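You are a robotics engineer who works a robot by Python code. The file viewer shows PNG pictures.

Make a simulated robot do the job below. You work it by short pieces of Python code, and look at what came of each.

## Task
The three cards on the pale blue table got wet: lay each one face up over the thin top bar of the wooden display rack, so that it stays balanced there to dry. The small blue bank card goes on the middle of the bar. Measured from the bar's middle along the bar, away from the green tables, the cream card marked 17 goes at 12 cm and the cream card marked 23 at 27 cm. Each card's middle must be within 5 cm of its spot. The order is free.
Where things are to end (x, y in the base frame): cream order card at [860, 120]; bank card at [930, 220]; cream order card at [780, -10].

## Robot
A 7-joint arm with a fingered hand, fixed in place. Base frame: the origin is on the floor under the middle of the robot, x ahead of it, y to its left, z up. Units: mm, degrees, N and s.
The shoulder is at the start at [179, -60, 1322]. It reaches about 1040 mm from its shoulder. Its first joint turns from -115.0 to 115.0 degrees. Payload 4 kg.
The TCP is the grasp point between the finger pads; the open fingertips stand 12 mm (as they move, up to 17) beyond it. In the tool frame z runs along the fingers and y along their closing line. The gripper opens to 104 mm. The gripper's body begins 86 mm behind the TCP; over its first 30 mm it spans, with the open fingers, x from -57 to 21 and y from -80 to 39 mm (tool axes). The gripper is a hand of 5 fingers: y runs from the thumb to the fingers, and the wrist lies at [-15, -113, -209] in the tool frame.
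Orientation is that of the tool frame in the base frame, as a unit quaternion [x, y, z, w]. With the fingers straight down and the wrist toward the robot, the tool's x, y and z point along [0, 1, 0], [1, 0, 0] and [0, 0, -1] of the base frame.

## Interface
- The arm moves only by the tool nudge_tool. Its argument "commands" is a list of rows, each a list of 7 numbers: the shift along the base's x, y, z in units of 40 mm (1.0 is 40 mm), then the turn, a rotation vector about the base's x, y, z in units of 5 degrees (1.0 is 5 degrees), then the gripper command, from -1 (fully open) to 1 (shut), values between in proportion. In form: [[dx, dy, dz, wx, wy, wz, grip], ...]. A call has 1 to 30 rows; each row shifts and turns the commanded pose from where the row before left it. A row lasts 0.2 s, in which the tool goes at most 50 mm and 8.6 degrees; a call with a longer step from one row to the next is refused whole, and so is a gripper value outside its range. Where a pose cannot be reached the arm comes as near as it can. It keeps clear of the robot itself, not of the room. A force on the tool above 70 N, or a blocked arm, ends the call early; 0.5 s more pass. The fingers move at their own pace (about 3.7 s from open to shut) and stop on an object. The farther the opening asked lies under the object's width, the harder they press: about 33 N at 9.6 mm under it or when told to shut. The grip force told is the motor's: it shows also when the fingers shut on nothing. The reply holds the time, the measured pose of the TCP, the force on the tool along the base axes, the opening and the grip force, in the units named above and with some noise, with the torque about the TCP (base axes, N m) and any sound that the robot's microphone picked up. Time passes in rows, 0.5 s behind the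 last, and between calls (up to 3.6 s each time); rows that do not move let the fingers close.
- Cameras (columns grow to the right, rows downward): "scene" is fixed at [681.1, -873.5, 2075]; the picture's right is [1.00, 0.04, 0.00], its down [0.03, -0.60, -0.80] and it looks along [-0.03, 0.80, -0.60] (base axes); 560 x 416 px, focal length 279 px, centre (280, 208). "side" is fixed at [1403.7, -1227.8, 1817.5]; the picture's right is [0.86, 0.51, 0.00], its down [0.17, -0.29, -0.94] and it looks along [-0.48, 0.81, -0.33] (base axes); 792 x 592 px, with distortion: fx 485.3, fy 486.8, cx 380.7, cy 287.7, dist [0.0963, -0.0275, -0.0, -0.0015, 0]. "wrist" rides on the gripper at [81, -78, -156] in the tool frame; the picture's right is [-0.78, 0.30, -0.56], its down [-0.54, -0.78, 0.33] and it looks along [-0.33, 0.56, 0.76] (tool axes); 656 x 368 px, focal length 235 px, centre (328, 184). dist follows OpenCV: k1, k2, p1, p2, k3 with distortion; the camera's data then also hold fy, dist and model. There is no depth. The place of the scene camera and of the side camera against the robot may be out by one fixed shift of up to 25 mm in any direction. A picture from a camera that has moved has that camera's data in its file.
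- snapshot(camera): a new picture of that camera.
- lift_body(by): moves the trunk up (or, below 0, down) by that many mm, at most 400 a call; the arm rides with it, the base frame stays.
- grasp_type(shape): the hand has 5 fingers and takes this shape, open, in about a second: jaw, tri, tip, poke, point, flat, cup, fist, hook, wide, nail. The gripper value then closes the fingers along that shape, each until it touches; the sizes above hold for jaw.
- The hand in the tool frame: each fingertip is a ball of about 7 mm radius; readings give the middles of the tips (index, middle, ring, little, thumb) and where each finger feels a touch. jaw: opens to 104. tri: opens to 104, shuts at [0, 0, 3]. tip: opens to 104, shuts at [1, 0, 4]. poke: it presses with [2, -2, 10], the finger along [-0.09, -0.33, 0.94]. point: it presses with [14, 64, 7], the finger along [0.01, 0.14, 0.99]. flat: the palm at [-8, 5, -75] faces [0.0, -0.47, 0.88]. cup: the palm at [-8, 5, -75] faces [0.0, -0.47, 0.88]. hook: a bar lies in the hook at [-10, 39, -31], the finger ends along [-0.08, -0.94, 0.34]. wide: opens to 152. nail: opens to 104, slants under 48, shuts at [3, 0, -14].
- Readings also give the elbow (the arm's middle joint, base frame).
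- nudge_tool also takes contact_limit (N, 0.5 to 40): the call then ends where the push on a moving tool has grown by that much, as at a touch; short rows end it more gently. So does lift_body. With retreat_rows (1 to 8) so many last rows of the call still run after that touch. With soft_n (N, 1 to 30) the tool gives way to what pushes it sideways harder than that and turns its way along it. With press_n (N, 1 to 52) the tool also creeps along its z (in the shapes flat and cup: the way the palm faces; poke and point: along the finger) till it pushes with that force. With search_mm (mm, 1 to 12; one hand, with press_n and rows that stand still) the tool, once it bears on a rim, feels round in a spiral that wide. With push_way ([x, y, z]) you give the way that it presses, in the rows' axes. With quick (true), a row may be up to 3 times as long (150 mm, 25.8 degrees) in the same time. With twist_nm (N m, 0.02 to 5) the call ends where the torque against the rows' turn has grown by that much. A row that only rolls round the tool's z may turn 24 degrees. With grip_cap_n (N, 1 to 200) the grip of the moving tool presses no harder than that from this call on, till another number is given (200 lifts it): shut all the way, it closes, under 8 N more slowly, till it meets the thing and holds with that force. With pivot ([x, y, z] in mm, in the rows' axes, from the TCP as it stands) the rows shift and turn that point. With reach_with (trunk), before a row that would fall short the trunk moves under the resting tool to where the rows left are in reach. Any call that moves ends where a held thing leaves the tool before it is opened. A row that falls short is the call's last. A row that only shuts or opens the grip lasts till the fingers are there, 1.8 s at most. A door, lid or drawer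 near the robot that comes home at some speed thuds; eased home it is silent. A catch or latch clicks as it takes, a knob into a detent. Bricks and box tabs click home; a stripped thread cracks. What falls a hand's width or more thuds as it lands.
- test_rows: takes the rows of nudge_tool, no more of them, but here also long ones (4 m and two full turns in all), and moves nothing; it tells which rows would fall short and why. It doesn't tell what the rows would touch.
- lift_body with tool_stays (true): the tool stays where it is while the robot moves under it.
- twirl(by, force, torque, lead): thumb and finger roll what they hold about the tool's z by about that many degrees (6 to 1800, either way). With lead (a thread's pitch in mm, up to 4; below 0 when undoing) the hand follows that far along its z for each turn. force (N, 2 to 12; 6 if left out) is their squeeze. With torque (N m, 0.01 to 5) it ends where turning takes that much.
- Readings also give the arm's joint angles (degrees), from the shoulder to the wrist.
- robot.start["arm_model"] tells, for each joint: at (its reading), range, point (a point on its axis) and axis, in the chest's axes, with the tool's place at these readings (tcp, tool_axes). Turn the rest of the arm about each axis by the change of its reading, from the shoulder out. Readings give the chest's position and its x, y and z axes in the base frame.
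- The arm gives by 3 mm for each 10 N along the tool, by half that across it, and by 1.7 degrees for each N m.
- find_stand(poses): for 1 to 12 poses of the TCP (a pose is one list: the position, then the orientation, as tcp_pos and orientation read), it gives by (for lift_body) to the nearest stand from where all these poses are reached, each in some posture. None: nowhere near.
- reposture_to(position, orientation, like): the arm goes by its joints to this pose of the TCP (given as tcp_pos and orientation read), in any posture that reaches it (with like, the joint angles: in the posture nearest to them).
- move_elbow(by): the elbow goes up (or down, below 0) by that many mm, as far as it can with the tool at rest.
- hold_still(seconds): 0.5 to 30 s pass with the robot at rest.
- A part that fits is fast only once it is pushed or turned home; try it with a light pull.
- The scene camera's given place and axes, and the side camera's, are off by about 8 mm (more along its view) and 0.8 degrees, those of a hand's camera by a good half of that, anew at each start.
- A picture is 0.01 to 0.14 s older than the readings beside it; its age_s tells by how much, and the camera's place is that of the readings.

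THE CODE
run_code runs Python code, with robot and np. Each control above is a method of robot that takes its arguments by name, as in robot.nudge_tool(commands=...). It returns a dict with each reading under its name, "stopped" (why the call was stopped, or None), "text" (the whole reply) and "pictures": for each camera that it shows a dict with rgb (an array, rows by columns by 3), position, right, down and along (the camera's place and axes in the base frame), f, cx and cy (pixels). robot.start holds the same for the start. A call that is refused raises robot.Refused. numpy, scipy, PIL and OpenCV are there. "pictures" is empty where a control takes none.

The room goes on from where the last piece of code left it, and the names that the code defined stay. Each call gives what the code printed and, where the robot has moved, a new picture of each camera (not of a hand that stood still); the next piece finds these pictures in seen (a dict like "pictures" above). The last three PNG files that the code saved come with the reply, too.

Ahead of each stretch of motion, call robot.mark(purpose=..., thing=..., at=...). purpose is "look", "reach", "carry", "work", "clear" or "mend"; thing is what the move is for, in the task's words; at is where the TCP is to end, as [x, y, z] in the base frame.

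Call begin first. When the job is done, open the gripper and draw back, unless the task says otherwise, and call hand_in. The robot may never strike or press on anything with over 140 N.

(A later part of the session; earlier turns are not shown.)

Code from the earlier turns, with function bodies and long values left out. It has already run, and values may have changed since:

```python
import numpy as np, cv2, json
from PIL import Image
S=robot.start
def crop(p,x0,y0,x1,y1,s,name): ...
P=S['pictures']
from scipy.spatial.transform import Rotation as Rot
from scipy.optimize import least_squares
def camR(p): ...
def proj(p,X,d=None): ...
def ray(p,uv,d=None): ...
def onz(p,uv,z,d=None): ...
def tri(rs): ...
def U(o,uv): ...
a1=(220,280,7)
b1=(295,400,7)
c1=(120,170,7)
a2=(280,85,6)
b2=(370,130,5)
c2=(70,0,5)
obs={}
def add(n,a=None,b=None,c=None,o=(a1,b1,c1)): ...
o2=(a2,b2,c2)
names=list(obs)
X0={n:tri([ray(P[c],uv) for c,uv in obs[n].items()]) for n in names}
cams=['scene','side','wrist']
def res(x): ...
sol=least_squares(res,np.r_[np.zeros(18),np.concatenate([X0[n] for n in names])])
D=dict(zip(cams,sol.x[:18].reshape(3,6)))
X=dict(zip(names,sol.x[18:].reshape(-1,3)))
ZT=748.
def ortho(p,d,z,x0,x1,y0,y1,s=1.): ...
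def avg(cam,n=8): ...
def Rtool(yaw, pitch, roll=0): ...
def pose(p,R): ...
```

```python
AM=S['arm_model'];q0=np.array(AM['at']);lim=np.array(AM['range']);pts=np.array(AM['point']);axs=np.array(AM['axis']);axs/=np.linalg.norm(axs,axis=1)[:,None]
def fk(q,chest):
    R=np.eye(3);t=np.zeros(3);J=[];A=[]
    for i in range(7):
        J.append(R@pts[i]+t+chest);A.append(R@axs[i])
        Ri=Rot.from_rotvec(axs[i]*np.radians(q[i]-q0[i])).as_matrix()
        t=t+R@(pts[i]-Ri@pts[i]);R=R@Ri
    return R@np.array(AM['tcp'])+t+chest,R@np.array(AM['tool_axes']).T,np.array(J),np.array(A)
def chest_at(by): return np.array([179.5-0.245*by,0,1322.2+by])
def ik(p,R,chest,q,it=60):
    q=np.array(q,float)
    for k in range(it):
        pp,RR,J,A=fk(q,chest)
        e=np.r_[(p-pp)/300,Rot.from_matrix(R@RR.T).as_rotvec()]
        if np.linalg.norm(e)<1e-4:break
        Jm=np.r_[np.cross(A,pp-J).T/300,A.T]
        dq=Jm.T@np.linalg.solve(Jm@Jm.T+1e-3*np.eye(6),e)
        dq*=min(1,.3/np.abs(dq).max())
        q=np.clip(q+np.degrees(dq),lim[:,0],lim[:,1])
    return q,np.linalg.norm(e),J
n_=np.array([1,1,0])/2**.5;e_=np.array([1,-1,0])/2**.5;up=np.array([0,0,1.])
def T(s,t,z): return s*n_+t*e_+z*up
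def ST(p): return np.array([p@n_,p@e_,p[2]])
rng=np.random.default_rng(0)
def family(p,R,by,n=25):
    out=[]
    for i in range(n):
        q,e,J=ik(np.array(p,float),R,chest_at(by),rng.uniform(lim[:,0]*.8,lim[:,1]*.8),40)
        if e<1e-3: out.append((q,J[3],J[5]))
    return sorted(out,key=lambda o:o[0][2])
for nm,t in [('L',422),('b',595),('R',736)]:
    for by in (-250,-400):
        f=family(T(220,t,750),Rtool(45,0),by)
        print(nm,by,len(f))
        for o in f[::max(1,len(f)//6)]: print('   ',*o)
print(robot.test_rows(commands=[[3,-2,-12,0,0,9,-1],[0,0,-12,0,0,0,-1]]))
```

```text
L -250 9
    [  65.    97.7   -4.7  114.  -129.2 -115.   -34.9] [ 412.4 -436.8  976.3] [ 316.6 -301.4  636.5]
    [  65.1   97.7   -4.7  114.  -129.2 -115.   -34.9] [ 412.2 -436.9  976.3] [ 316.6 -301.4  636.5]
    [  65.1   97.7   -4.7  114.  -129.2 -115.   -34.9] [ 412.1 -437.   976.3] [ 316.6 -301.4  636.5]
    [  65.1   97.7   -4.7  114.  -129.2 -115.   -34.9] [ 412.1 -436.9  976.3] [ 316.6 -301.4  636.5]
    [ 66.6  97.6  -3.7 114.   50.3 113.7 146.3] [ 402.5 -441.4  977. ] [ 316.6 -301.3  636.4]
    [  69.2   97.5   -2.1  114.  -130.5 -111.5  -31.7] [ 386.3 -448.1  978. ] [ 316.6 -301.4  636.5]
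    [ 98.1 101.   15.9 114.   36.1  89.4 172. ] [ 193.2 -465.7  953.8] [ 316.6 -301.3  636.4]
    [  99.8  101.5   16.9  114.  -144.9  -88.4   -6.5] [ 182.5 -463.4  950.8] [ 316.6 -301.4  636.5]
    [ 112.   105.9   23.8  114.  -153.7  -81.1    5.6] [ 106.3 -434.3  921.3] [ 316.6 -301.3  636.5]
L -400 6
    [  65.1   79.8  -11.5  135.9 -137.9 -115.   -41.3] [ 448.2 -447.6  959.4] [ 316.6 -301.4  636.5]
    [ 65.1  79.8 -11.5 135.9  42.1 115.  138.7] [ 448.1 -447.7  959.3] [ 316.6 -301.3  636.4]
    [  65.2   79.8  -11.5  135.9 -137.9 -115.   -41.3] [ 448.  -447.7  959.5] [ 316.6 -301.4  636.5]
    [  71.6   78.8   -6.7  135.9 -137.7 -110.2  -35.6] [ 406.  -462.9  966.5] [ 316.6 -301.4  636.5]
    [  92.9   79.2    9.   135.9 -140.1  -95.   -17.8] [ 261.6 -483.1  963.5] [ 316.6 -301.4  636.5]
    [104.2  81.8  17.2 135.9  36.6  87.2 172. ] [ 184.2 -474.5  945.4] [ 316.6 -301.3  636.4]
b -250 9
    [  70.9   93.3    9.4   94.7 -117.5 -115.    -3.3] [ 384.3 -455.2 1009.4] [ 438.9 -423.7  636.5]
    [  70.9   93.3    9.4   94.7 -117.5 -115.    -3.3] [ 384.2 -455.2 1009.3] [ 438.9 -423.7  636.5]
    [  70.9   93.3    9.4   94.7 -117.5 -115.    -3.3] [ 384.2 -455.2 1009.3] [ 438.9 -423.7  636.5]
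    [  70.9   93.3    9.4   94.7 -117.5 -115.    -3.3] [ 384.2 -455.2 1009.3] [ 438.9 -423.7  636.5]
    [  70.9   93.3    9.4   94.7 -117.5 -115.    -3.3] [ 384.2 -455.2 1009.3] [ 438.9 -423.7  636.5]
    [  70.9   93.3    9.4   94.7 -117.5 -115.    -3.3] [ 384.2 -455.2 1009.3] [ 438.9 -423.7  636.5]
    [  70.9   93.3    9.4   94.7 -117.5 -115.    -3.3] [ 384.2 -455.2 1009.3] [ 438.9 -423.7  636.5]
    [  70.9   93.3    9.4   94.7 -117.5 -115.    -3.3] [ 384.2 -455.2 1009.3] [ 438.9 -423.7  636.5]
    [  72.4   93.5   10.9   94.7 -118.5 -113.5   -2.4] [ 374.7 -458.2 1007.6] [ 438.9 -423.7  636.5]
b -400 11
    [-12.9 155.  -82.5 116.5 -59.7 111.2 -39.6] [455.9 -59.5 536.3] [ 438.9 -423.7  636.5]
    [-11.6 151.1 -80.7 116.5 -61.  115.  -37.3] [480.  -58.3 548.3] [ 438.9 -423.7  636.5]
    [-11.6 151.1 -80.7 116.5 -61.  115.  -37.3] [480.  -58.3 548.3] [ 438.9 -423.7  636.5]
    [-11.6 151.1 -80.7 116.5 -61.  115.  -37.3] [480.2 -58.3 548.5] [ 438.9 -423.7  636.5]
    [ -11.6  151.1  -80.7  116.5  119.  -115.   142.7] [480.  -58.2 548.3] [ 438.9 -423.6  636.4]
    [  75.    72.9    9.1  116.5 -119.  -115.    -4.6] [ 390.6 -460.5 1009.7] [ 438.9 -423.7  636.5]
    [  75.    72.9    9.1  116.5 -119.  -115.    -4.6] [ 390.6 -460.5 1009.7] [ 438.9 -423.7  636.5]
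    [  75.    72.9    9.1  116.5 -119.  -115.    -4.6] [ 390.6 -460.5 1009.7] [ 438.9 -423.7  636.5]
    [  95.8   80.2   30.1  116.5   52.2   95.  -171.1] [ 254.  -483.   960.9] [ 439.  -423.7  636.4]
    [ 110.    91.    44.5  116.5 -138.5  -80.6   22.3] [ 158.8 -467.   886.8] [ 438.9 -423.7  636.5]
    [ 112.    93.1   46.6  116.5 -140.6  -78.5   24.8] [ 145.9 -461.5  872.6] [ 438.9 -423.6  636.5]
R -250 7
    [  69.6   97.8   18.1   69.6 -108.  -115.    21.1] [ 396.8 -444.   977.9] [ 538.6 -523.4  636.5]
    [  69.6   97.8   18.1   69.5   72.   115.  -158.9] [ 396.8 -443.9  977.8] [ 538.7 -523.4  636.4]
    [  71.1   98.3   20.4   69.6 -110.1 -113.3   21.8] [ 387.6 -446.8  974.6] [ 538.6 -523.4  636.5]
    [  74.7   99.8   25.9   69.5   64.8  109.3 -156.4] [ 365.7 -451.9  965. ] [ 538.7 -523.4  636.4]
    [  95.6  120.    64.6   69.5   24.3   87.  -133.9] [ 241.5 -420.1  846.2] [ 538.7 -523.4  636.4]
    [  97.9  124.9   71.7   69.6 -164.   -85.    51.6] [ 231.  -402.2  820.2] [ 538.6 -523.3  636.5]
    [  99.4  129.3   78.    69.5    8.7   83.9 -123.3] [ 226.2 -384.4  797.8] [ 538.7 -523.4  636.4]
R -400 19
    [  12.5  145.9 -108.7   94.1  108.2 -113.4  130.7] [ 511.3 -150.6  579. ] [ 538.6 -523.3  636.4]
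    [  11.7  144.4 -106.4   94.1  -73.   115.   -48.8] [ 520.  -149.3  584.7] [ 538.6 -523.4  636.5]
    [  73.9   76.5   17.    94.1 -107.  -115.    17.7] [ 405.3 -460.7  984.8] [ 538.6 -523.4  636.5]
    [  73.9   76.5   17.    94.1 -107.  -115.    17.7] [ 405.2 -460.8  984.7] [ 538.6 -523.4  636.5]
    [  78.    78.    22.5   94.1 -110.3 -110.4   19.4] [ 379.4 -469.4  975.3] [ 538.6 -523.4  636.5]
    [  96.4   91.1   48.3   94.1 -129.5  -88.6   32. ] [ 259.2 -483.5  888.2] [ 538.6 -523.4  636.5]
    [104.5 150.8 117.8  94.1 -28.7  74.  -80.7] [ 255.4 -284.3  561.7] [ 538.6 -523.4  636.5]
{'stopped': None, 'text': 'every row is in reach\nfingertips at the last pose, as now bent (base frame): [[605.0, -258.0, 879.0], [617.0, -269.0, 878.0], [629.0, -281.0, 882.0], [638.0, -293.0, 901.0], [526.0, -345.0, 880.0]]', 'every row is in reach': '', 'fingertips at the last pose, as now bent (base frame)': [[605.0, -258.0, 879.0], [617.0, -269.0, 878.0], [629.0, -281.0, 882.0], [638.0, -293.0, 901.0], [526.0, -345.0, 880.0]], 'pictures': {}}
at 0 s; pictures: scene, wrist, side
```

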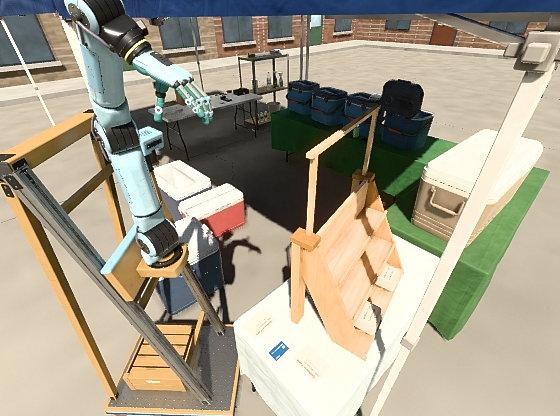

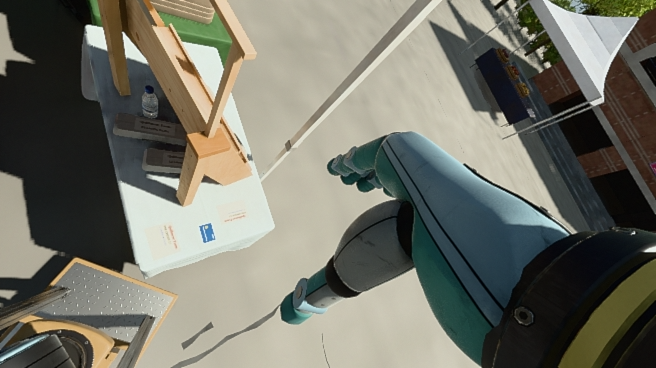

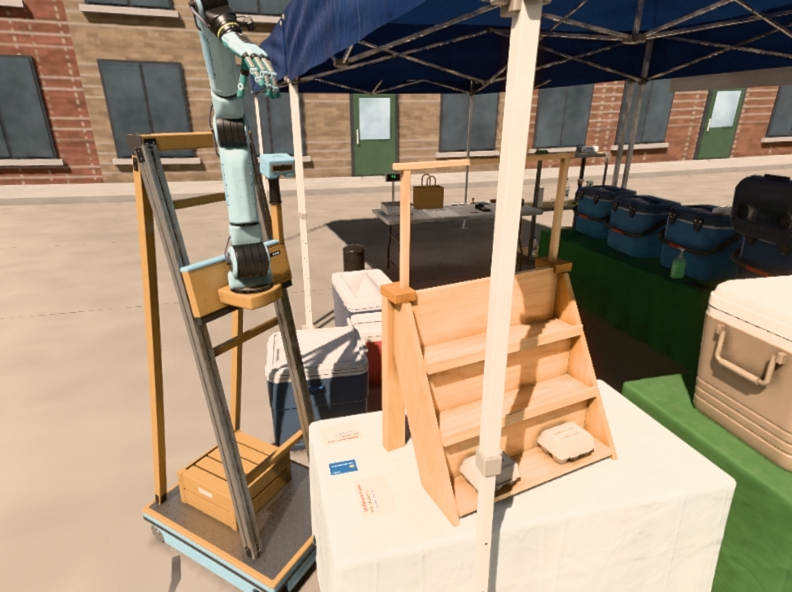

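```python
def ikc(p,R,chest,q,it=150,w=np.array([1,1,.5,.5,1,1.5,1])):
    q=np.array(q,float);mid=lim.mean(1);half=(lim[:,1]-lim[:,0])/2
    for k in range(it):
        pp,RR,J,A=fk(q,chest)
        e=np.r_[(p-pp)/300,Rot.from_matrix(R@RR.T).as_rotvec()]
        Jm=np.r_[np.cross(A,pp-J).T/300,A.T];Ji=Jm.T@np.linalg.inv(Jm@Jm.T+1e-4*np.eye(6))
        g=-w*((q-mid)/half)**5*(0.2 if k<it-10 else 0)
        dq=Ji@e+(np.eye(7)-Ji@Jm)@g;dq*=min(1,.2/(np.abs(dq).max()+1e-9))
        q=np.clip(q+np.degrees(dq),lim[:,0],lim[:,1])
    return q,round(np.linalg.norm(e),4),J
FT=np.array([-2.5,58.8,3.7])
ch=chest_at(-220)
for nm,t,s,th in [('L',422,320,68),('b',595,316,68),('R',736,385,95)]:
    q,e,J=ikc(T(220,t,750),Rtool(45,0),ch,[85,100,20,95,-130,-100,0]);print(nm,'pinch',q,e,J[3])
    for f in (.33,.66,1):
        R=Rtool(45,th*f);q,e,J=ikc(T(220+(s-220)*f,t,757+50*(1-f))-R@FT,R,ch,q,40);print('  ',f,q,e,J[3])
    q,e,J=ikc(T(s-20,t,880)-R@FT,R,ch,q,40);print('   above',q,e,J[3])
    if nm=='b': qb=q
print('carry')
q,e,J=ikc(T(220,595,750),Rtool(45,0),ch,[85,100,20,95,-130,-100,0])
for p,y in [((570,-290,850),42),((580,-330,1000),35),((590,-350,1150),25),((600,-350,1300),15),((610,-320,1450),5),((620,-260,1600),-5),((630,-150,1700),-15),((660,0,1730),-25),((760,150,1730),-30),((850,260,1720),-33),((900,237,1686),-33)]:
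    q,e,J=ikc(np.array(p,float),Rtool(y,0),ch,q,40);print(p,q,e,J[3],J[5])
print('reposture')
for f in np.linspace(0,1,11):
    p,R,J,A=fk(q0+(qb-q0)*f,ch);print(p,J[3],J[5])
```

```text
L pinch [  86.4  102.3    9.6  108.8 -137.4  -98.1  -16.5] 0.0 [ 265.  -464.1  973.9]
   0.33 [  78.1   91.1    2.   120.1 -124.7  -85.2  -24.7] 0.0 [ 321.5 -473.2 1054.9]
   0.66 [  69.6   79.7   -0.8  133.4 -107.2  -70.7  -32. ] 0.0 [ 380.6 -457.2 1139. ]
   1 [ 59.2  68.1   3.  145.9 -79.5 -55.4 -40.6] 0.0 [ 444.  -408.9 1223.7]
   above [ 59.   42.4  -1.2 147.  -93.7 -56.9 -21.2] 0.3087 [ 394.5 -330.4 1388.8]
b pinch [  87.6  103.2   27.3   89.2 -132.   -98.6   10. ] 0.0 [ 268.1 -463.1  971.6]
   0.33 [  78.7   88.3   15.5  100.3 -122.   -86.9    1.1] 0.0 [ 326.3 -474.1 1076.6]
   0.66 [  67.9   74.6    7.5  112.4 -109.5  -73.    -4. ] 0.0 [ 395.8 -445.8 1177.3]
   1 [ 54.7  61.9   3.3 122.6 -95.4 -55.6  -4.9] 0.0 [ 461.8 -378.5 1267.4]
   above [  53.4   43.7   -1.1  129.5 -102.9  -61.     7.5] 0.0 [ 424.1 -318.4 1381.5]
R pinch [  81.6  109.9   41.2   62.7 -130.2 -101.2   31.6] 0.0 [ 315.8 -440.   930.5]
   0.33 [  71.8   86.2   19.7   82.4 -117.6  -83.2   19. ] 0.0 [ 378.8 -459.4 1093.5]
   0.66 [  53.8   66.6    5.4   98.1 -105.5  -62.4   18. ] 0.0 [ 474.9 -384.  1234.8]
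   1 [  23.2   55.8  -13.9  102.3 -103.7  -43.8   37.2] 0.0 [ 571.5 -214.8 1309. ]
   above [  14.    44.7  -29.4  105.5 -109.1  -56.    45.8] 0.0 [ 541.3 -156.4 1379.8]
carry
(570, -290, 850) [  92.3   90.9   29.8  102.8 -127.3  -95.7    9.8] 0.0 [ 236.1 -483.3 1061.7] [ 424.5 -441.1  736.5]
(580, -330, 1000) [  98.2   73.3   37.4  116.1 -114.6  -93.    12.5] 0.0 [ 197.5 -473.9 1194.1] [ 417.1 -462.2  886.5]
(590, -350, 1150) [102.9  52.7  44.5 126.4 -94.9 -94.3  14.5] 0.0 [ 181.2 -411.1 1337.3] [ 406.7 -451.9 1036.5]
(600, -350, 1300) [  97.8   22.9   38.2  131.2  -68.3 -104.5   27.5] 0.0 [ 231.  -254.5 1481.3] [ 401.7 -418.5 1186.5]
(610, -320, 1450) [ 63.9  -3.6   3.9 130.1 -46.5 -95.2  47.1] 0.0 [ 241.   -70.2 1528.4] [ 402.9 -353.1 1336.5]
(620, -260, 1600) [ 48.1 -18.    0.1 120.9 -38.  -62.1  49.4] 0.1097 [ 170.7   10.  1518.3] [ 421.6 -269.3 1473.3]
(630, -150, 1700) [ 29.5 -18.    7.1 113.8  -8.7 -30.6  15.5] 0.5844 [ 154.1   -8.8 1518.2] [ 502.7 -155.4 1519. ]
(660, 0, 1730) [  3.4 -18.   20.7  99.7  54.9 -46.8 -65.6] 0.1359 [ 138.3  -39.1 1517.4] [ 488.9   73.2 1604. ]
(760, 150, 1730) [ -5.7   8.3  42.7  74.7  48.3 -74.3 -89.6] 0.0 [ 320.2  -23.4 1518. ] [ 571.3  241.6 1616.5]
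(850, 260, 1720) [ -32.1   35.6   33.9   35.4   35.7  -73.3 -105.9] 0.0 [ 452.9  105.3 1428. ] [ 666.4  361.4 1606.5]
(900, 237, 1686) [-29.8  36.6  25.9  37.9  40.2 -71.  -98.2] 0.0 [ 468.5   95.9 1421.6] [ 716.4  338.4 1572.5]
reposture
[ 501.3 -222.1 1622.5] [ 233.8  -71.7 1528.4] [ 387.7 -237.  1831.7]
[ 563.1 -334.  1558.3] [ 263.7  -90.7 1526.3] [ 462.1 -299.2 1771.5]
[ 594.7 -441.7 1485.2] [ 291.9 -111.7 1521.2] [ 521.5 -356.3 1695.6]
[ 609.2 -534.  1411.7] [ 317.9 -134.7 1513.2] [ 564.5 -405.4 1607.5]
[ 621.9 -603.5 1337.2] [ 341.6 -159.1 1502.2] [ 590.5 -443.7 1511.5]
[ 641.5 -643.5 1254.6] [ 362.7 -184.8 1488.4] [ 599.9 -469.2 1412.1]
[ 665.5 -646.3 1157.6] [ 381.  -211.4 1471.9] [ 594.3 -480.6 1313.8]
[ 682.6 -604.1 1049.6] [ 396.4 -238.4 1452.8] [ 575.6 -477.4 1221. ]
[ 679.1 -515.1  947.3] [ 408.7 -265.5 1431.3] [ 546.5 -460.1 1137.8]
[ 647.2 -388.8  876.8] [ 417.9 -292.3 1407.5] [ 510.1 -430.  1067.6]
[ 588.7 -249.2  861.4] [ 424.1 -318.4 1381.5] [ 469.4 -389.6 1012.9]
at 0 s; pictures: none, as the robot has not moved
```

```python
Rb=Rtool(45,68);pb_above=T(310,595,850)-Rb@FT
robot.mark(purpose='reach',thing='small blue bank card',at=list(map(float,T(316,595,755)-Rb@FT)))
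def show(r,keys=('stopped','time_s','tcp_pos','orientation','force','moment','opening','gripper_force','joint angles','elbow','chest position')):
    print(r['text'])
r=robot.lift_body(by=-220);show(r);last=r
ch=np.array(r['chest position'])
qb,e,J=ikc(pb_above,Rb,ch,qb,40);print(qb,e,pb_above)
```

```text
time_s: 3.2
tcp_pos: [448.3, -222.9, 1622.1]
orientation: [0.707, 0.708, 0.0, 0.0]
force: [0.9, 1.3, -0.1]
moment: [0.01, 0.01, -0.02]
opening: 103.9
gripper_force: 0.2
shape: jaw
fingertips: [[6.2, 58.0, 3.5], [-11.3, 59.5, 3.9], [-28.0, 59.1, 0.1], [-42.5, 56.9, -19.4], [0.5, -58.9, 2.1]]
joint angles: [20.0, -8.4, -25.1, 49.9, 23.3, 108.8, -32.4]
elbow: [187.4, -66.1, 1526.7]
trunk travel left (down, up): [-637.0, 273.0]
chest position: [220.1, 1.3, 1102.8]
chest axes: [[1.0, 0.0, -0.0006], [0.0, 1.0, 0.0004], [0.0006, -0.0004, 1.0]]
[ 51.   48.5  -0.  127.  -98.7 -59.6   5.2] 0.0 [ 598.6 -239.3  831.4]
at 3 s; pictures: scene, wrist, side
```

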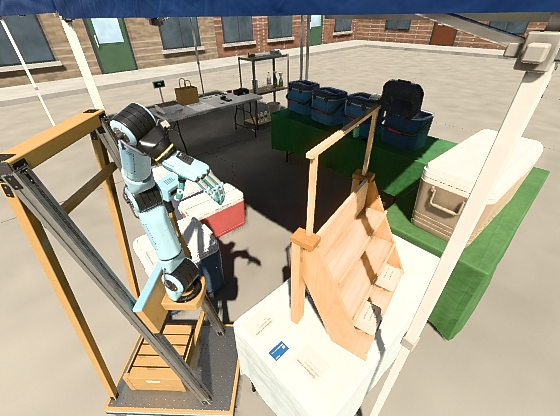

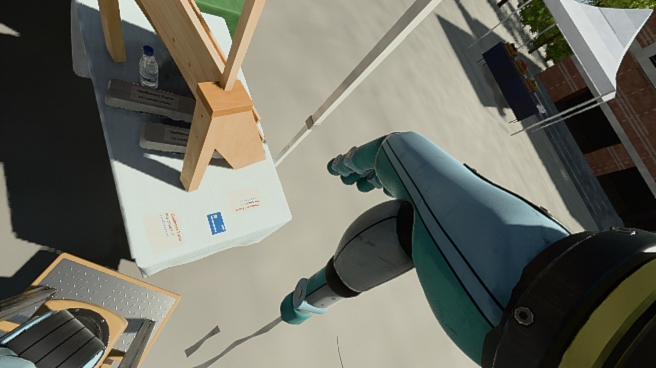

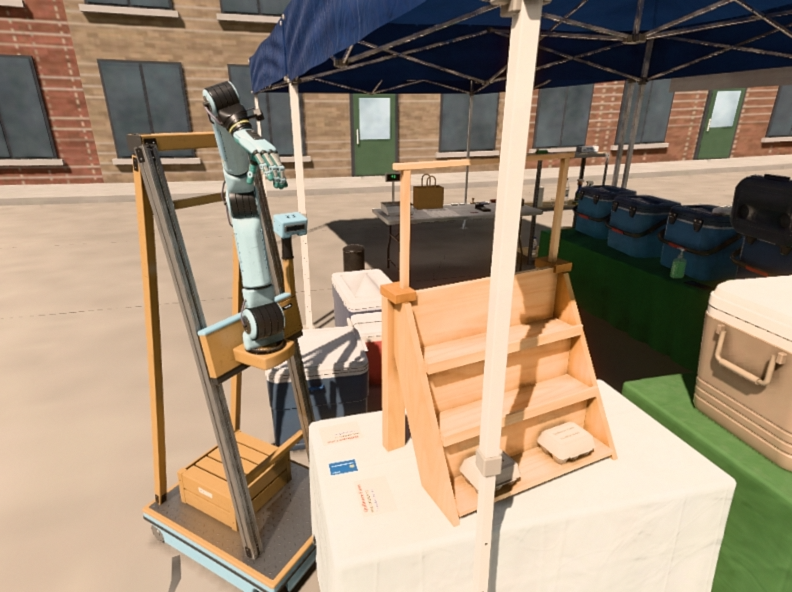

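```python
def chest_at(by): return np.array([179.5-0.185*by,0,1322.2+by])
from scipy.spatial.transform import Slerp
from scipy.interpolate import PchipInterpolator
def cur(r=None):
    r=r or last
    return np.array(r['tcp_pos'],float),Rot.from_quat(r['orientation']).as_matrix()
def path(wps,step=45,ang=8,smooth=True,ease=True):
    # wps: list of (p,R,grip); returns sampled poses
    Ps=np.array([w[0] for w in wps],float);Rs=Rot.from_matrix([w[1] for w in wps]);G=[w[2] for w in wps]
    L=[max(np.linalg.norm(Ps[i+1]-Ps[i])/step,np.degrees((Rs[i+1]*Rs[i].inv()).magnitude())/ang,wps[i+1][3] if len(wps[i+1])>3 else .3) for i in range(len(wps)-1)]
    u=np.r_[0,np.cumsum(L)];sl=Slerp(u,Rs)
    f=PchipInterpolator(u,Ps) if smooth else (lambda x:np.array([np.interp(x,u,Ps[:,k]) for k in range(3)]).T)
    n=int(np.ceil(u[-1]))
    while True:
        w=np.ones(n)
        if ease and n>=4: w[0]=w[-1]=.5
        x=np.clip(np.r_[0,np.cumsum(w)]/w.sum()*u[-1],0,u[-1]);pp=f(x);rr=sl(x)
        dp=np.diff(pp,axis=0);dr=np.degrees((rr[1:]*rr[:-1].inv()).as_rotvec())
        if np.linalg.norm(dp,axis=1).max()<49.5 and np.linalg.norm(dr,axis=1).max()<8.5: break
        n+=1
    return np.c_[dp/40,dr/5,np.interp(x[1:],u,G)].tolist()
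def longrows(wps):
    return [list((np.array(b[0])-a[0])/40)+list(np.degrees(Rot.from_matrix(b[1]@a[1].T).as_rotvec())/5)+[b[2]] for a,b in zip(wps[:-1],wps[1:])]
shots=[(P['wrist'],S),(avg('wrist',4),last)]
p,R=cur()
w=[(p,R,-1),(np.array([540,-330,1200.]),Rtool(22,75),-1),(pb_above,Rb,-1),(T(220,595,750),Rtool(45,0),-1)]
print(robot.test_rows(commands=longrows(w))['text'])
qs=np.array(last['joint angles'])
w=[(p,R,-1)]+[fk(qs+(qb-qs)*f,ch)[:2]+(-1,) for f in np.linspace(.1,1,10)]+[(T(220,595,750),Rtool(45,0),-1)]
print(robot.test_rows(commands=longrows(w))['text'])
print([x[0] for x in w])
crop(shots[1][0],120,170,300,290,7,'a.png')
```

```text
every row is in reach
fingertips at the last pose, as now bent (base frame): [[574.0, -259.0, 808.0], [586.0, -270.0, 809.0], [596.0, -285.0, 809.0], [593.0, -309.0, 807.0], [577.0, -264.0, 691.0]]
every row is in reach
fingertips at the last pose, as now bent (base frame): [[574.0, -259.0, 808.0], [587.0, -270.0, 809.0], [596.0, -285.0, 809.0], [593.0, -309.0, 807.0], [577.0, -264.0, 691.0]]
[array([ 448.3, -222.9, 1622.1]), array([ 523.1, -321.7, 1562.1]), array([ 569.2, -422.1, 1490.9]), array([ 597.6, -510.8, 1417.3]), array([ 621.8, -579.5, 1339.9]), array([ 649.1, -620.5, 1251.7]), array([ 676.5, -625.4, 1147.5]), array([ 693.4, -586. , 1032. ]), array([ 688.2, -499.9,  923.6]), array([ 655.3, -376.4,  849. ]), array([ 598.6, -239.3,  831.4]), array([ 576.3, -265.2,  750. ])]
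at 3 s; pictures: scene, wrist, side, a.png
```

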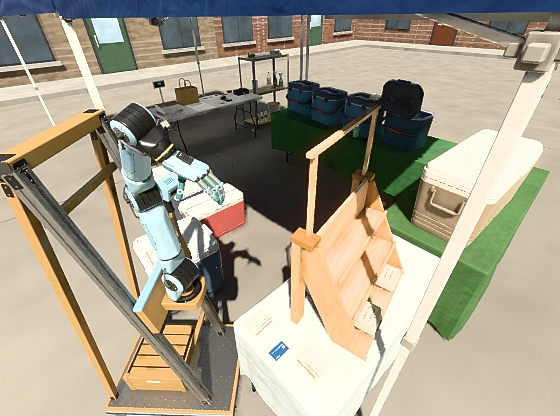

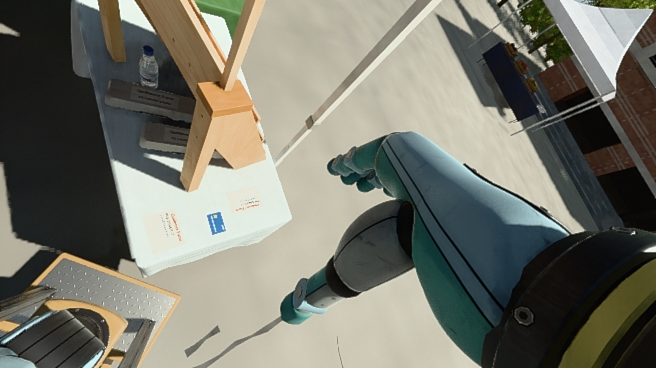

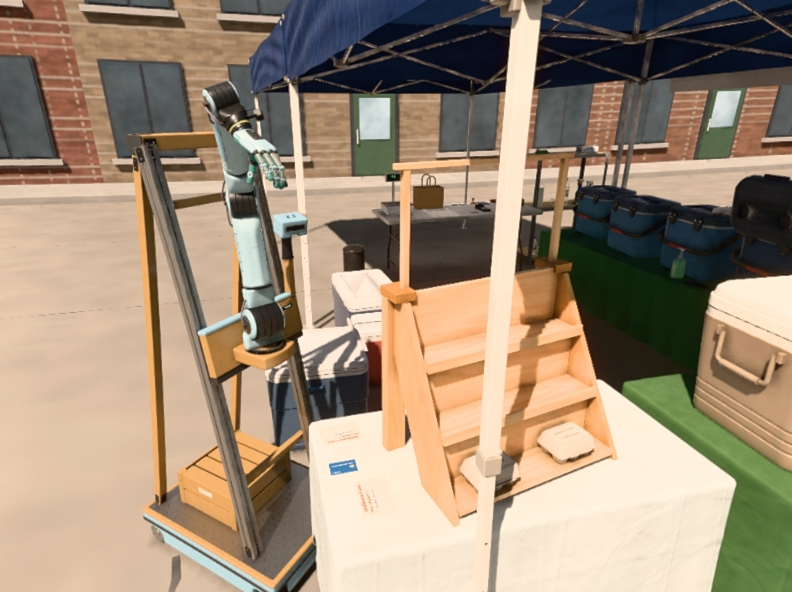

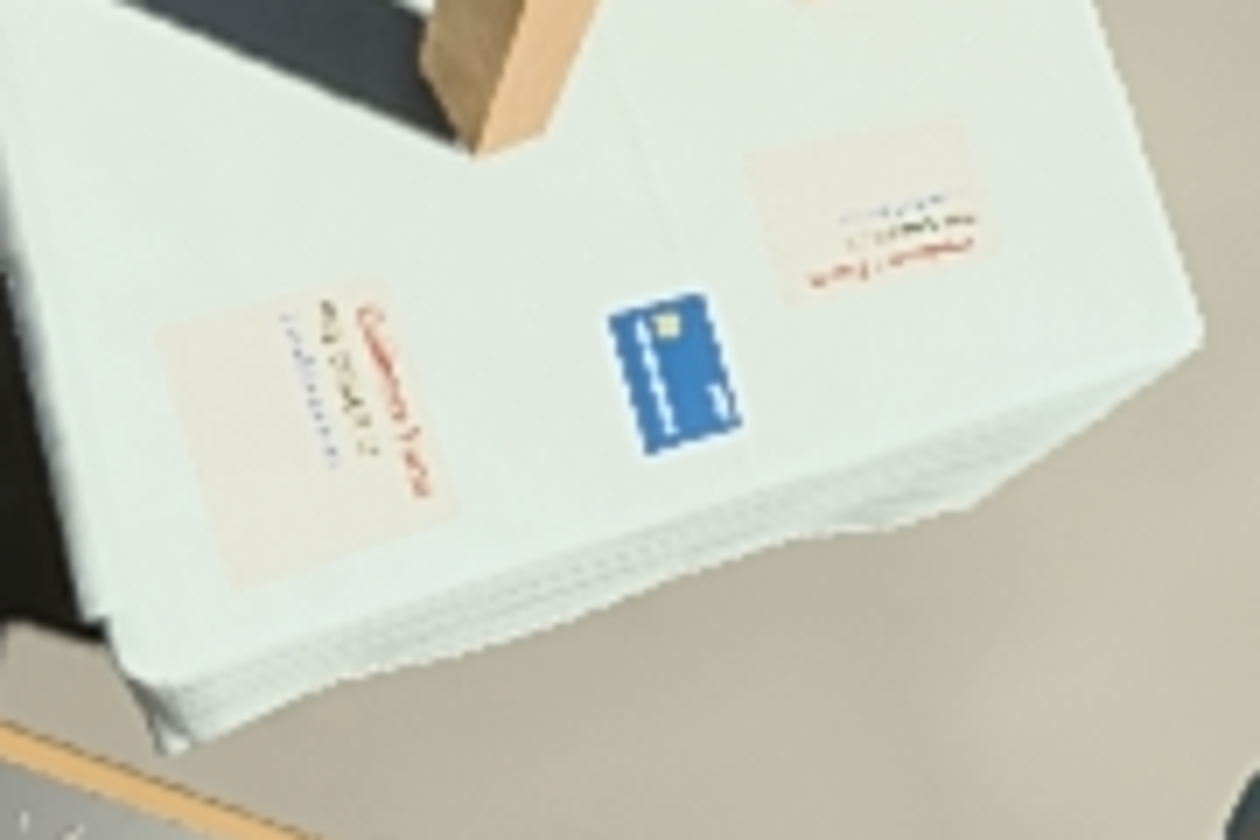

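```python
def simrows(w,q,ch,verbose=3):
    rows=path(w);p=np.array(w[0][0],float);R=w[0][1]
    for i,r in enumerate(rows):
        for k in range(3):
            p=p+np.array(r[:3])*40/3;R=Rot.from_rotvec(np.radians(np.array(r[3:6])*5/3)).as_matrix()@R
            q,e,J=ik(p,R,ch,q,15)
        if i%verbose==0 or i==len(rows)-1: print(i,p,q,round(e,3),J[3])
    return q
for mid in [(np.array([540,-330,1200.]),Rtool(22,75),-1),(np.array([560,-420,1230.]),Rtool(-10,70),-1)]:
    w=[(p,R,-1),mid,(pb_above,Rb,-1),(T(220,595,750),Rtool(45,0),-1)]
    simrows(w,qs,ch)
    for ro in (-50,50):
        Rx=Rtool(45,0)@Rot.from_rotvec(np.radians(ro)*np.array([0,.602,.798])).as_matrix()
        print(ro,robot.test_rows(commands=longrows(w+[(T(220,595,750),Rx,-1)]))['text'][:200])
```

```text
0 [ 453.  -232.7 1603.1] [ 20.  -10.3 -25.   56.6  22.9 104.3 -35.3] 0.0 [ 175.6  -60.1 1526.9]
3 [ 480.3 -281.1 1488.6] [ 19.2 -15.4 -28.9  83.3  26.5  85.5 -51.9] 0.0 [ 138.8  -50.4 1521.4]
6 [ 505.6 -312.7 1373.7] [ 16.7 -14.  -36.5 101.2  35.   73.2 -71.9] 0.0 [ 144.4  -60.3 1522.5]
9 [ 529.  -328.1 1258.5] [ 14.2  -6.3 -45.7 114.5  48.9  67.8 -97.6] 0.0 [ 194.1  -81.2 1527.8]
12 [ 551.3 -324.1 1138. ] [  17.1    9.2  -48.8  124.    65.6   72.  -126.4] 0.0 [ 300.6 -114.5 1517.6]
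15 [ 575.6 -288.6  999. ] [  22.2   28.2  -41.1  131.    80.1   76.3 -152.6] 0.0 [ 419.5 -168.  1462.9]
18 [ 594.2 -249.9  879.1] [  25.    45.9  -31.8  130.6   89.7   79.6 -170.8] 0.0 [ 507.9 -215.5 1374.4]
21 [ 598.6 -239.3  818. ] [  29.2   58.8  -27.2  124.7   90.8   89.  -172. ] 0.142 [ 543.1 -260.2 1292.7]
24 [ 596.5 -241.2  781.6] [  50.4   71.2   -8.3  114.    81.5   94.5 -172. ] 0.249 [ 482.3 -378.4 1202. ]
27 [ 589.1 -249.6  757.2] [  87.8   93.5   28.7   99.9   49.5   78.8 -170.8] 0.0 [ 254.7 -478.1 1042.3]
30 [ 576.3 -265.2  750. ] [  88.9  105.    30.8   87.9   46.3   96.1 -167.2] 0.0 [ 247.6 -458.4  960.7]
-50 would fall short: row 4 (row 4: the arm would meet the robot's body; short by 0.0 mm and 35.0 degrees; another posture of the arm reaches the last pose; with reach_with the robot looks for a place fro
50 every row is in reach
fingertips at the last pose, as now bent (base frame): [[604.0, -280.0, 799.0], [618.0, -281.0, 789.0], [630.0, -287.0, 778.0], [635.0, -306.0, 764.0], [544.0, -245.0, 705.0]]
0 [ 454.6 -239.3 1605.8] [ 20.4  -9.6 -25.7  55.4  23.  104.3 -34.9] 0.0 [ 180.7  -62.1 1527.4]
3 [ 490.3 -322.6 1507. ] [ 21.9 -11.8 -30.2  78.1  25.7  82.8 -46.8] 0.0 [ 162.8  -56.9 1525.4]
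6 [ 521.5 -380.6 1407. ] [ 21.9 -10.1 -35.4  94.6  34.   65.2 -59.8] 0.0 [ 171.5  -63.7 1526.4]
9 [ 546.5 -412.8 1305.8] [ 20.5  -6.2 -40.9 108.9  49.6  51.3 -78.3] 0.0 [ 195.2  -76.9 1528.1]
12 [ 563.9 -417.6 1202.3] [  20.8    2.3  -45.3  120.6   73.7   50.6 -106.8] 0.0 [ 251.6 -100.7 1525.8]
15 [ 578.4 -373.5 1080.7] [  25.6   17.3  -42.5  128.4   86.5   65.3 -134.6] 0.0 [ 346.7 -148.9 1499.5]
18 [ 590.3 -304.   957.7] [  28.    33.4  -34.7  133.6   93.2   74.5 -158.3] 0.0 [ 439.  -200.4 1439.4]
21 [ 597.5 -249.   861.7] [  27.6   47.9  -28.3  131.2   93.6   79.  -172. ] 0.023 [ 510.2 -231.7 1361.7]
24 [ 598.2 -239.4  813.4] [  29.3   61.3  -27.9  123.7   91.3   92.9 -172. ] 0.163 [ 549.3 -264.7 1276.4]
27 [ 594.6 -241.6  779.6] [  33.6   77.7  -26.4  113.2   91.6  115.  -172. ] 0.277 [ 561.2 -306.2 1159.1]
30 [ 586.7 -250.1  756.8] [  87.3   93.6   27.8   99.6   50.    80.3 -171.4] 0.0 [ 258.1 -477.7 1041.6]
33 [ 576.3 -265.2  750. ] [  88.2  104.6   30.1   87.9   47.    96.7 -167.8] 0.0 [ 252.1 -459.   963.3]
-50 would fall short: row 4 (row 4: the arm would meet the robot's body; short by 0.0 mm and 35.0 degrees; another posture of the arm reaches the last pose; with reach_with the robot looks for a place fro
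50 every row is in reach
fingertips at the last pose, as now bent (base frame): [[604.0, -280.0, 799.0], [618.0, -281.0, 789.0], [630.0, -287.0, 778.0], [635.0, -306.0, 764.0], [544.0, -245.0, 705.0]]
at 3 s; pictures: scene, wrist, side
```

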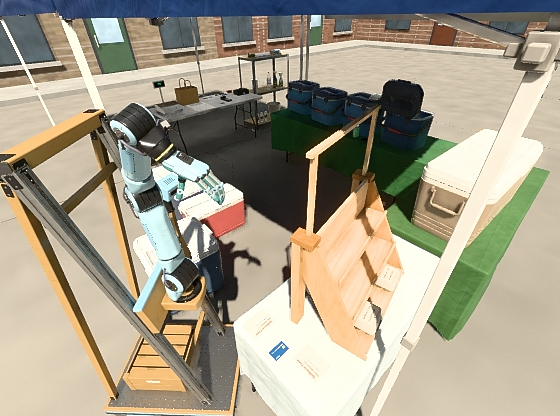

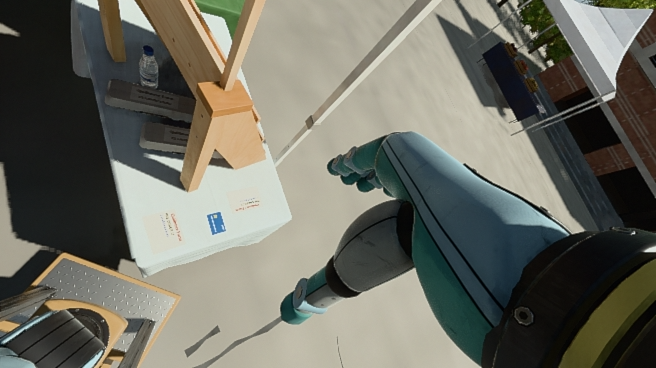

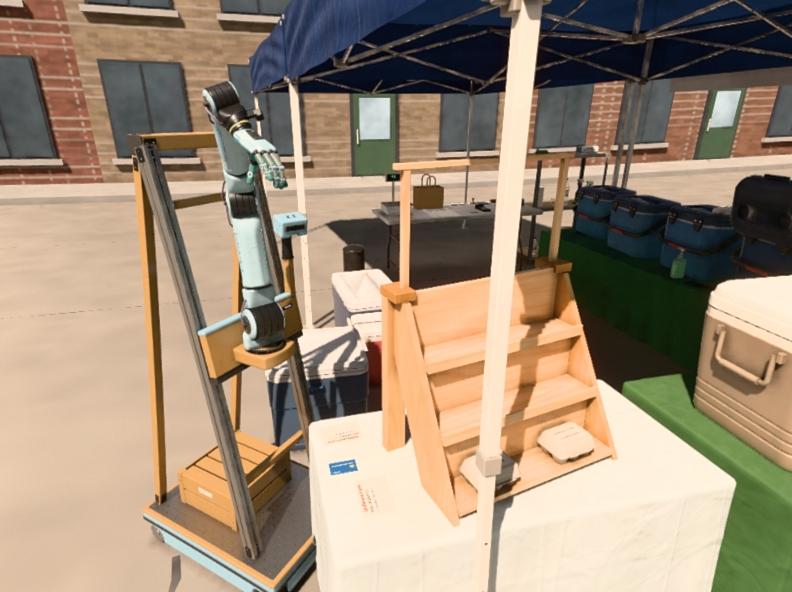

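```python
from scipy.optimize import minimize
bd=np.array([np.cos(np.radians(56.6)),np.sin(np.radians(56.6)),0]);bn=np.array([bd[1],-bd[0],0]);bN=np.array([741,-51,1683.])
def rackd(x):
    d=x-bN;a=d@bd;b=d@bn;z=x[2]
    hi=15 if z>1330 else 60+(1330-z)*.5; lo=-15 if z>1330 else -55
    return np.linalg.norm([max(-15-a,a-665,0),max(lo-b,b-hi,0),max(z-1685,0)])
def seg(qa,qb,n=9):
    F=[fk(qa+(qb-qa)*f,ch) for f in np.linspace(0,1,n)];pp=np.array([f[0] for f in F])
    d=pp[-1]-pp[0];d/=np.linalg.norm(d);dev=np.linalg.norm(np.cross(pp-pp[0],d),axis=1).max()
    rot=sum(Rot.from_matrix(b[1]@a[1].T).magnitude() for a,b in zip(F[:-1],F[1:]))
    return np.linalg.norm(np.diff(pp,axis=0),axis=1).sum(),dev,min(rackd(x) for x in pp),rot,pp
def cost(qm):
    c=0
    for a,b in ((qs,qm),(qm,qb)):
        L,dev,cl,rot,_=seg(a,b);c+=L+100*rot+.1*max(dev-150,0)**2+.1*max(230-cl,0)**2+.01*np.sum((a-b)**2)
    return c
o=minimize(cost,[45,15,-15,110,-40,10,-10],bounds=[(l+10,h-10) for l,h in lim],options=dict(maxiter=25));qm=o.x
print(qm)
for a,b in ((qs,qm),(qm,qb)): print(*seg(a,b))
```

```text
[ 27.   -1.6   4.7 133.  -28.9  14.4  -9. ]
610.8798892786383 111.60806303271208 229.83958723234826 0.916892614381004 [[ 447.5 -221.  1623.5]
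 [ 501.  -259.1 1572.1]
 [ 544.5 -290.9 1510.4]
 [ 577.7 -314.7 1442.4]
 [ 601.5 -328.9 1371.7]
 [ 617.1 -331.9 1301. ]
 [ 625.2 -322.4 1231.4]
 [ 625.2 -299.  1163.8]
 [ 614.7 -261.  1099.3]]
355.96961368743666 101.11844441947842 220.56194878333963 1.173923814314048 [[ 614.7 -261.  1099.3]
 [ 639.3 -292.1 1070.7]
 [ 658.5 -313.5 1036.9]
 [ 670.7 -324.4  998.8]
 [ 674.7 -324.7  958.2]
 [ 669.4 -314.8  917.9]
 [ 654.6 -295.8  881.2]
 [ 630.6 -269.7  851.4]
 [ 598.6 -239.3  831.4]]
at 3 s; pictures: none, as the robot has not moved
```

```python
pm,Rm,_,_=fk(qm,ch)
r=robot.reposture_to(position=pose(pm,Rm)[:3],orientation=pose(pm,Rm)[3:],like=list(map(float,qm)));show(r);last=r
if r['stopped'] is None and np.abs(np.array(r['joint angles'])-qm).max()<30:
    shots.append((avg('wrist',3),last))
    r=robot.reposture_to(position=pose(pb_above,Rb)[:3],orientation=pose(pb_above,Rb)[3:],like=list(map(float,qb)));show(r);last=r
    shots.append((avg('wrist',4),last))
    crop(shots[-2][0],0,0,656,368,2,'a.png');crop(shots[-1][0],0,0,656,368,2,'b.png')
```

```text
time_s: 7.1
tcp_pos: [615.7, -262.3, 1098.9]
orientation: [0.663, 0.709, -0.213, 0.108]
force: [0.2, -0.1, -0.2]
moment: [0.0, 0.01, -0.03]
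opening: 104.0
gripper_force: 0.0
shape: jaw
fingertips: [[6.2, 58.0, 3.5], [-11.3, 59.5, 3.9], [-28.0, 59.1, 0.1], [-42.5, 56.9, -19.4], [0.5, -58.9, 2.1]]
joint angles: [15.7, -1.9, -6.0, 133.1, -31.8, 15.0, -5.8]
elbow: [241.5, -70.3, 1528.0]
trunk travel left (down, up): [-637.0, 273.0]
chest position: [220.2, 1.3, 1102.8]
chest axes: [[1.0, 0.0, -0.0007], [0.0, 1.0, 0.0004], [0.0007, -0.0004, 1.0]]
time_s: 10.1
tcp_pos: [598.2, -240.1, 831.9]
orientation: [0.374, 0.907, 0.176, 0.073]
force: [-0.7, 0.0, 0.3]
moment: [0.02, -0.01, 0.03]
opening: 104.0
gripper_force: 0.1
shape: jaw
fingertips: [[6.2, 58.0, 3.5], [-11.3, 59.5, 3.9], [-28.0, 59.1, 0.1], [-42.5, 56.9, -19.4], [0.5, -58.9, 2.1]]
joint angles: [50.4, 48.1, -0.7, 127.5, -98.5, -60.1, 5.0]
elbow: [437.2, -325.1, 1355.6]
trunk travel left (down, up): [-637.0, 273.0]
chest position: [220.3, -0.6, 1100.4]
chest axes: [[1.0, 0.0, -0.0009], [0.0, 1.0, 0.0009], [0.0009, -0.0009, 1.0]]
at 10 s; pictures: scene, wrist, side, a.png, b.png
```

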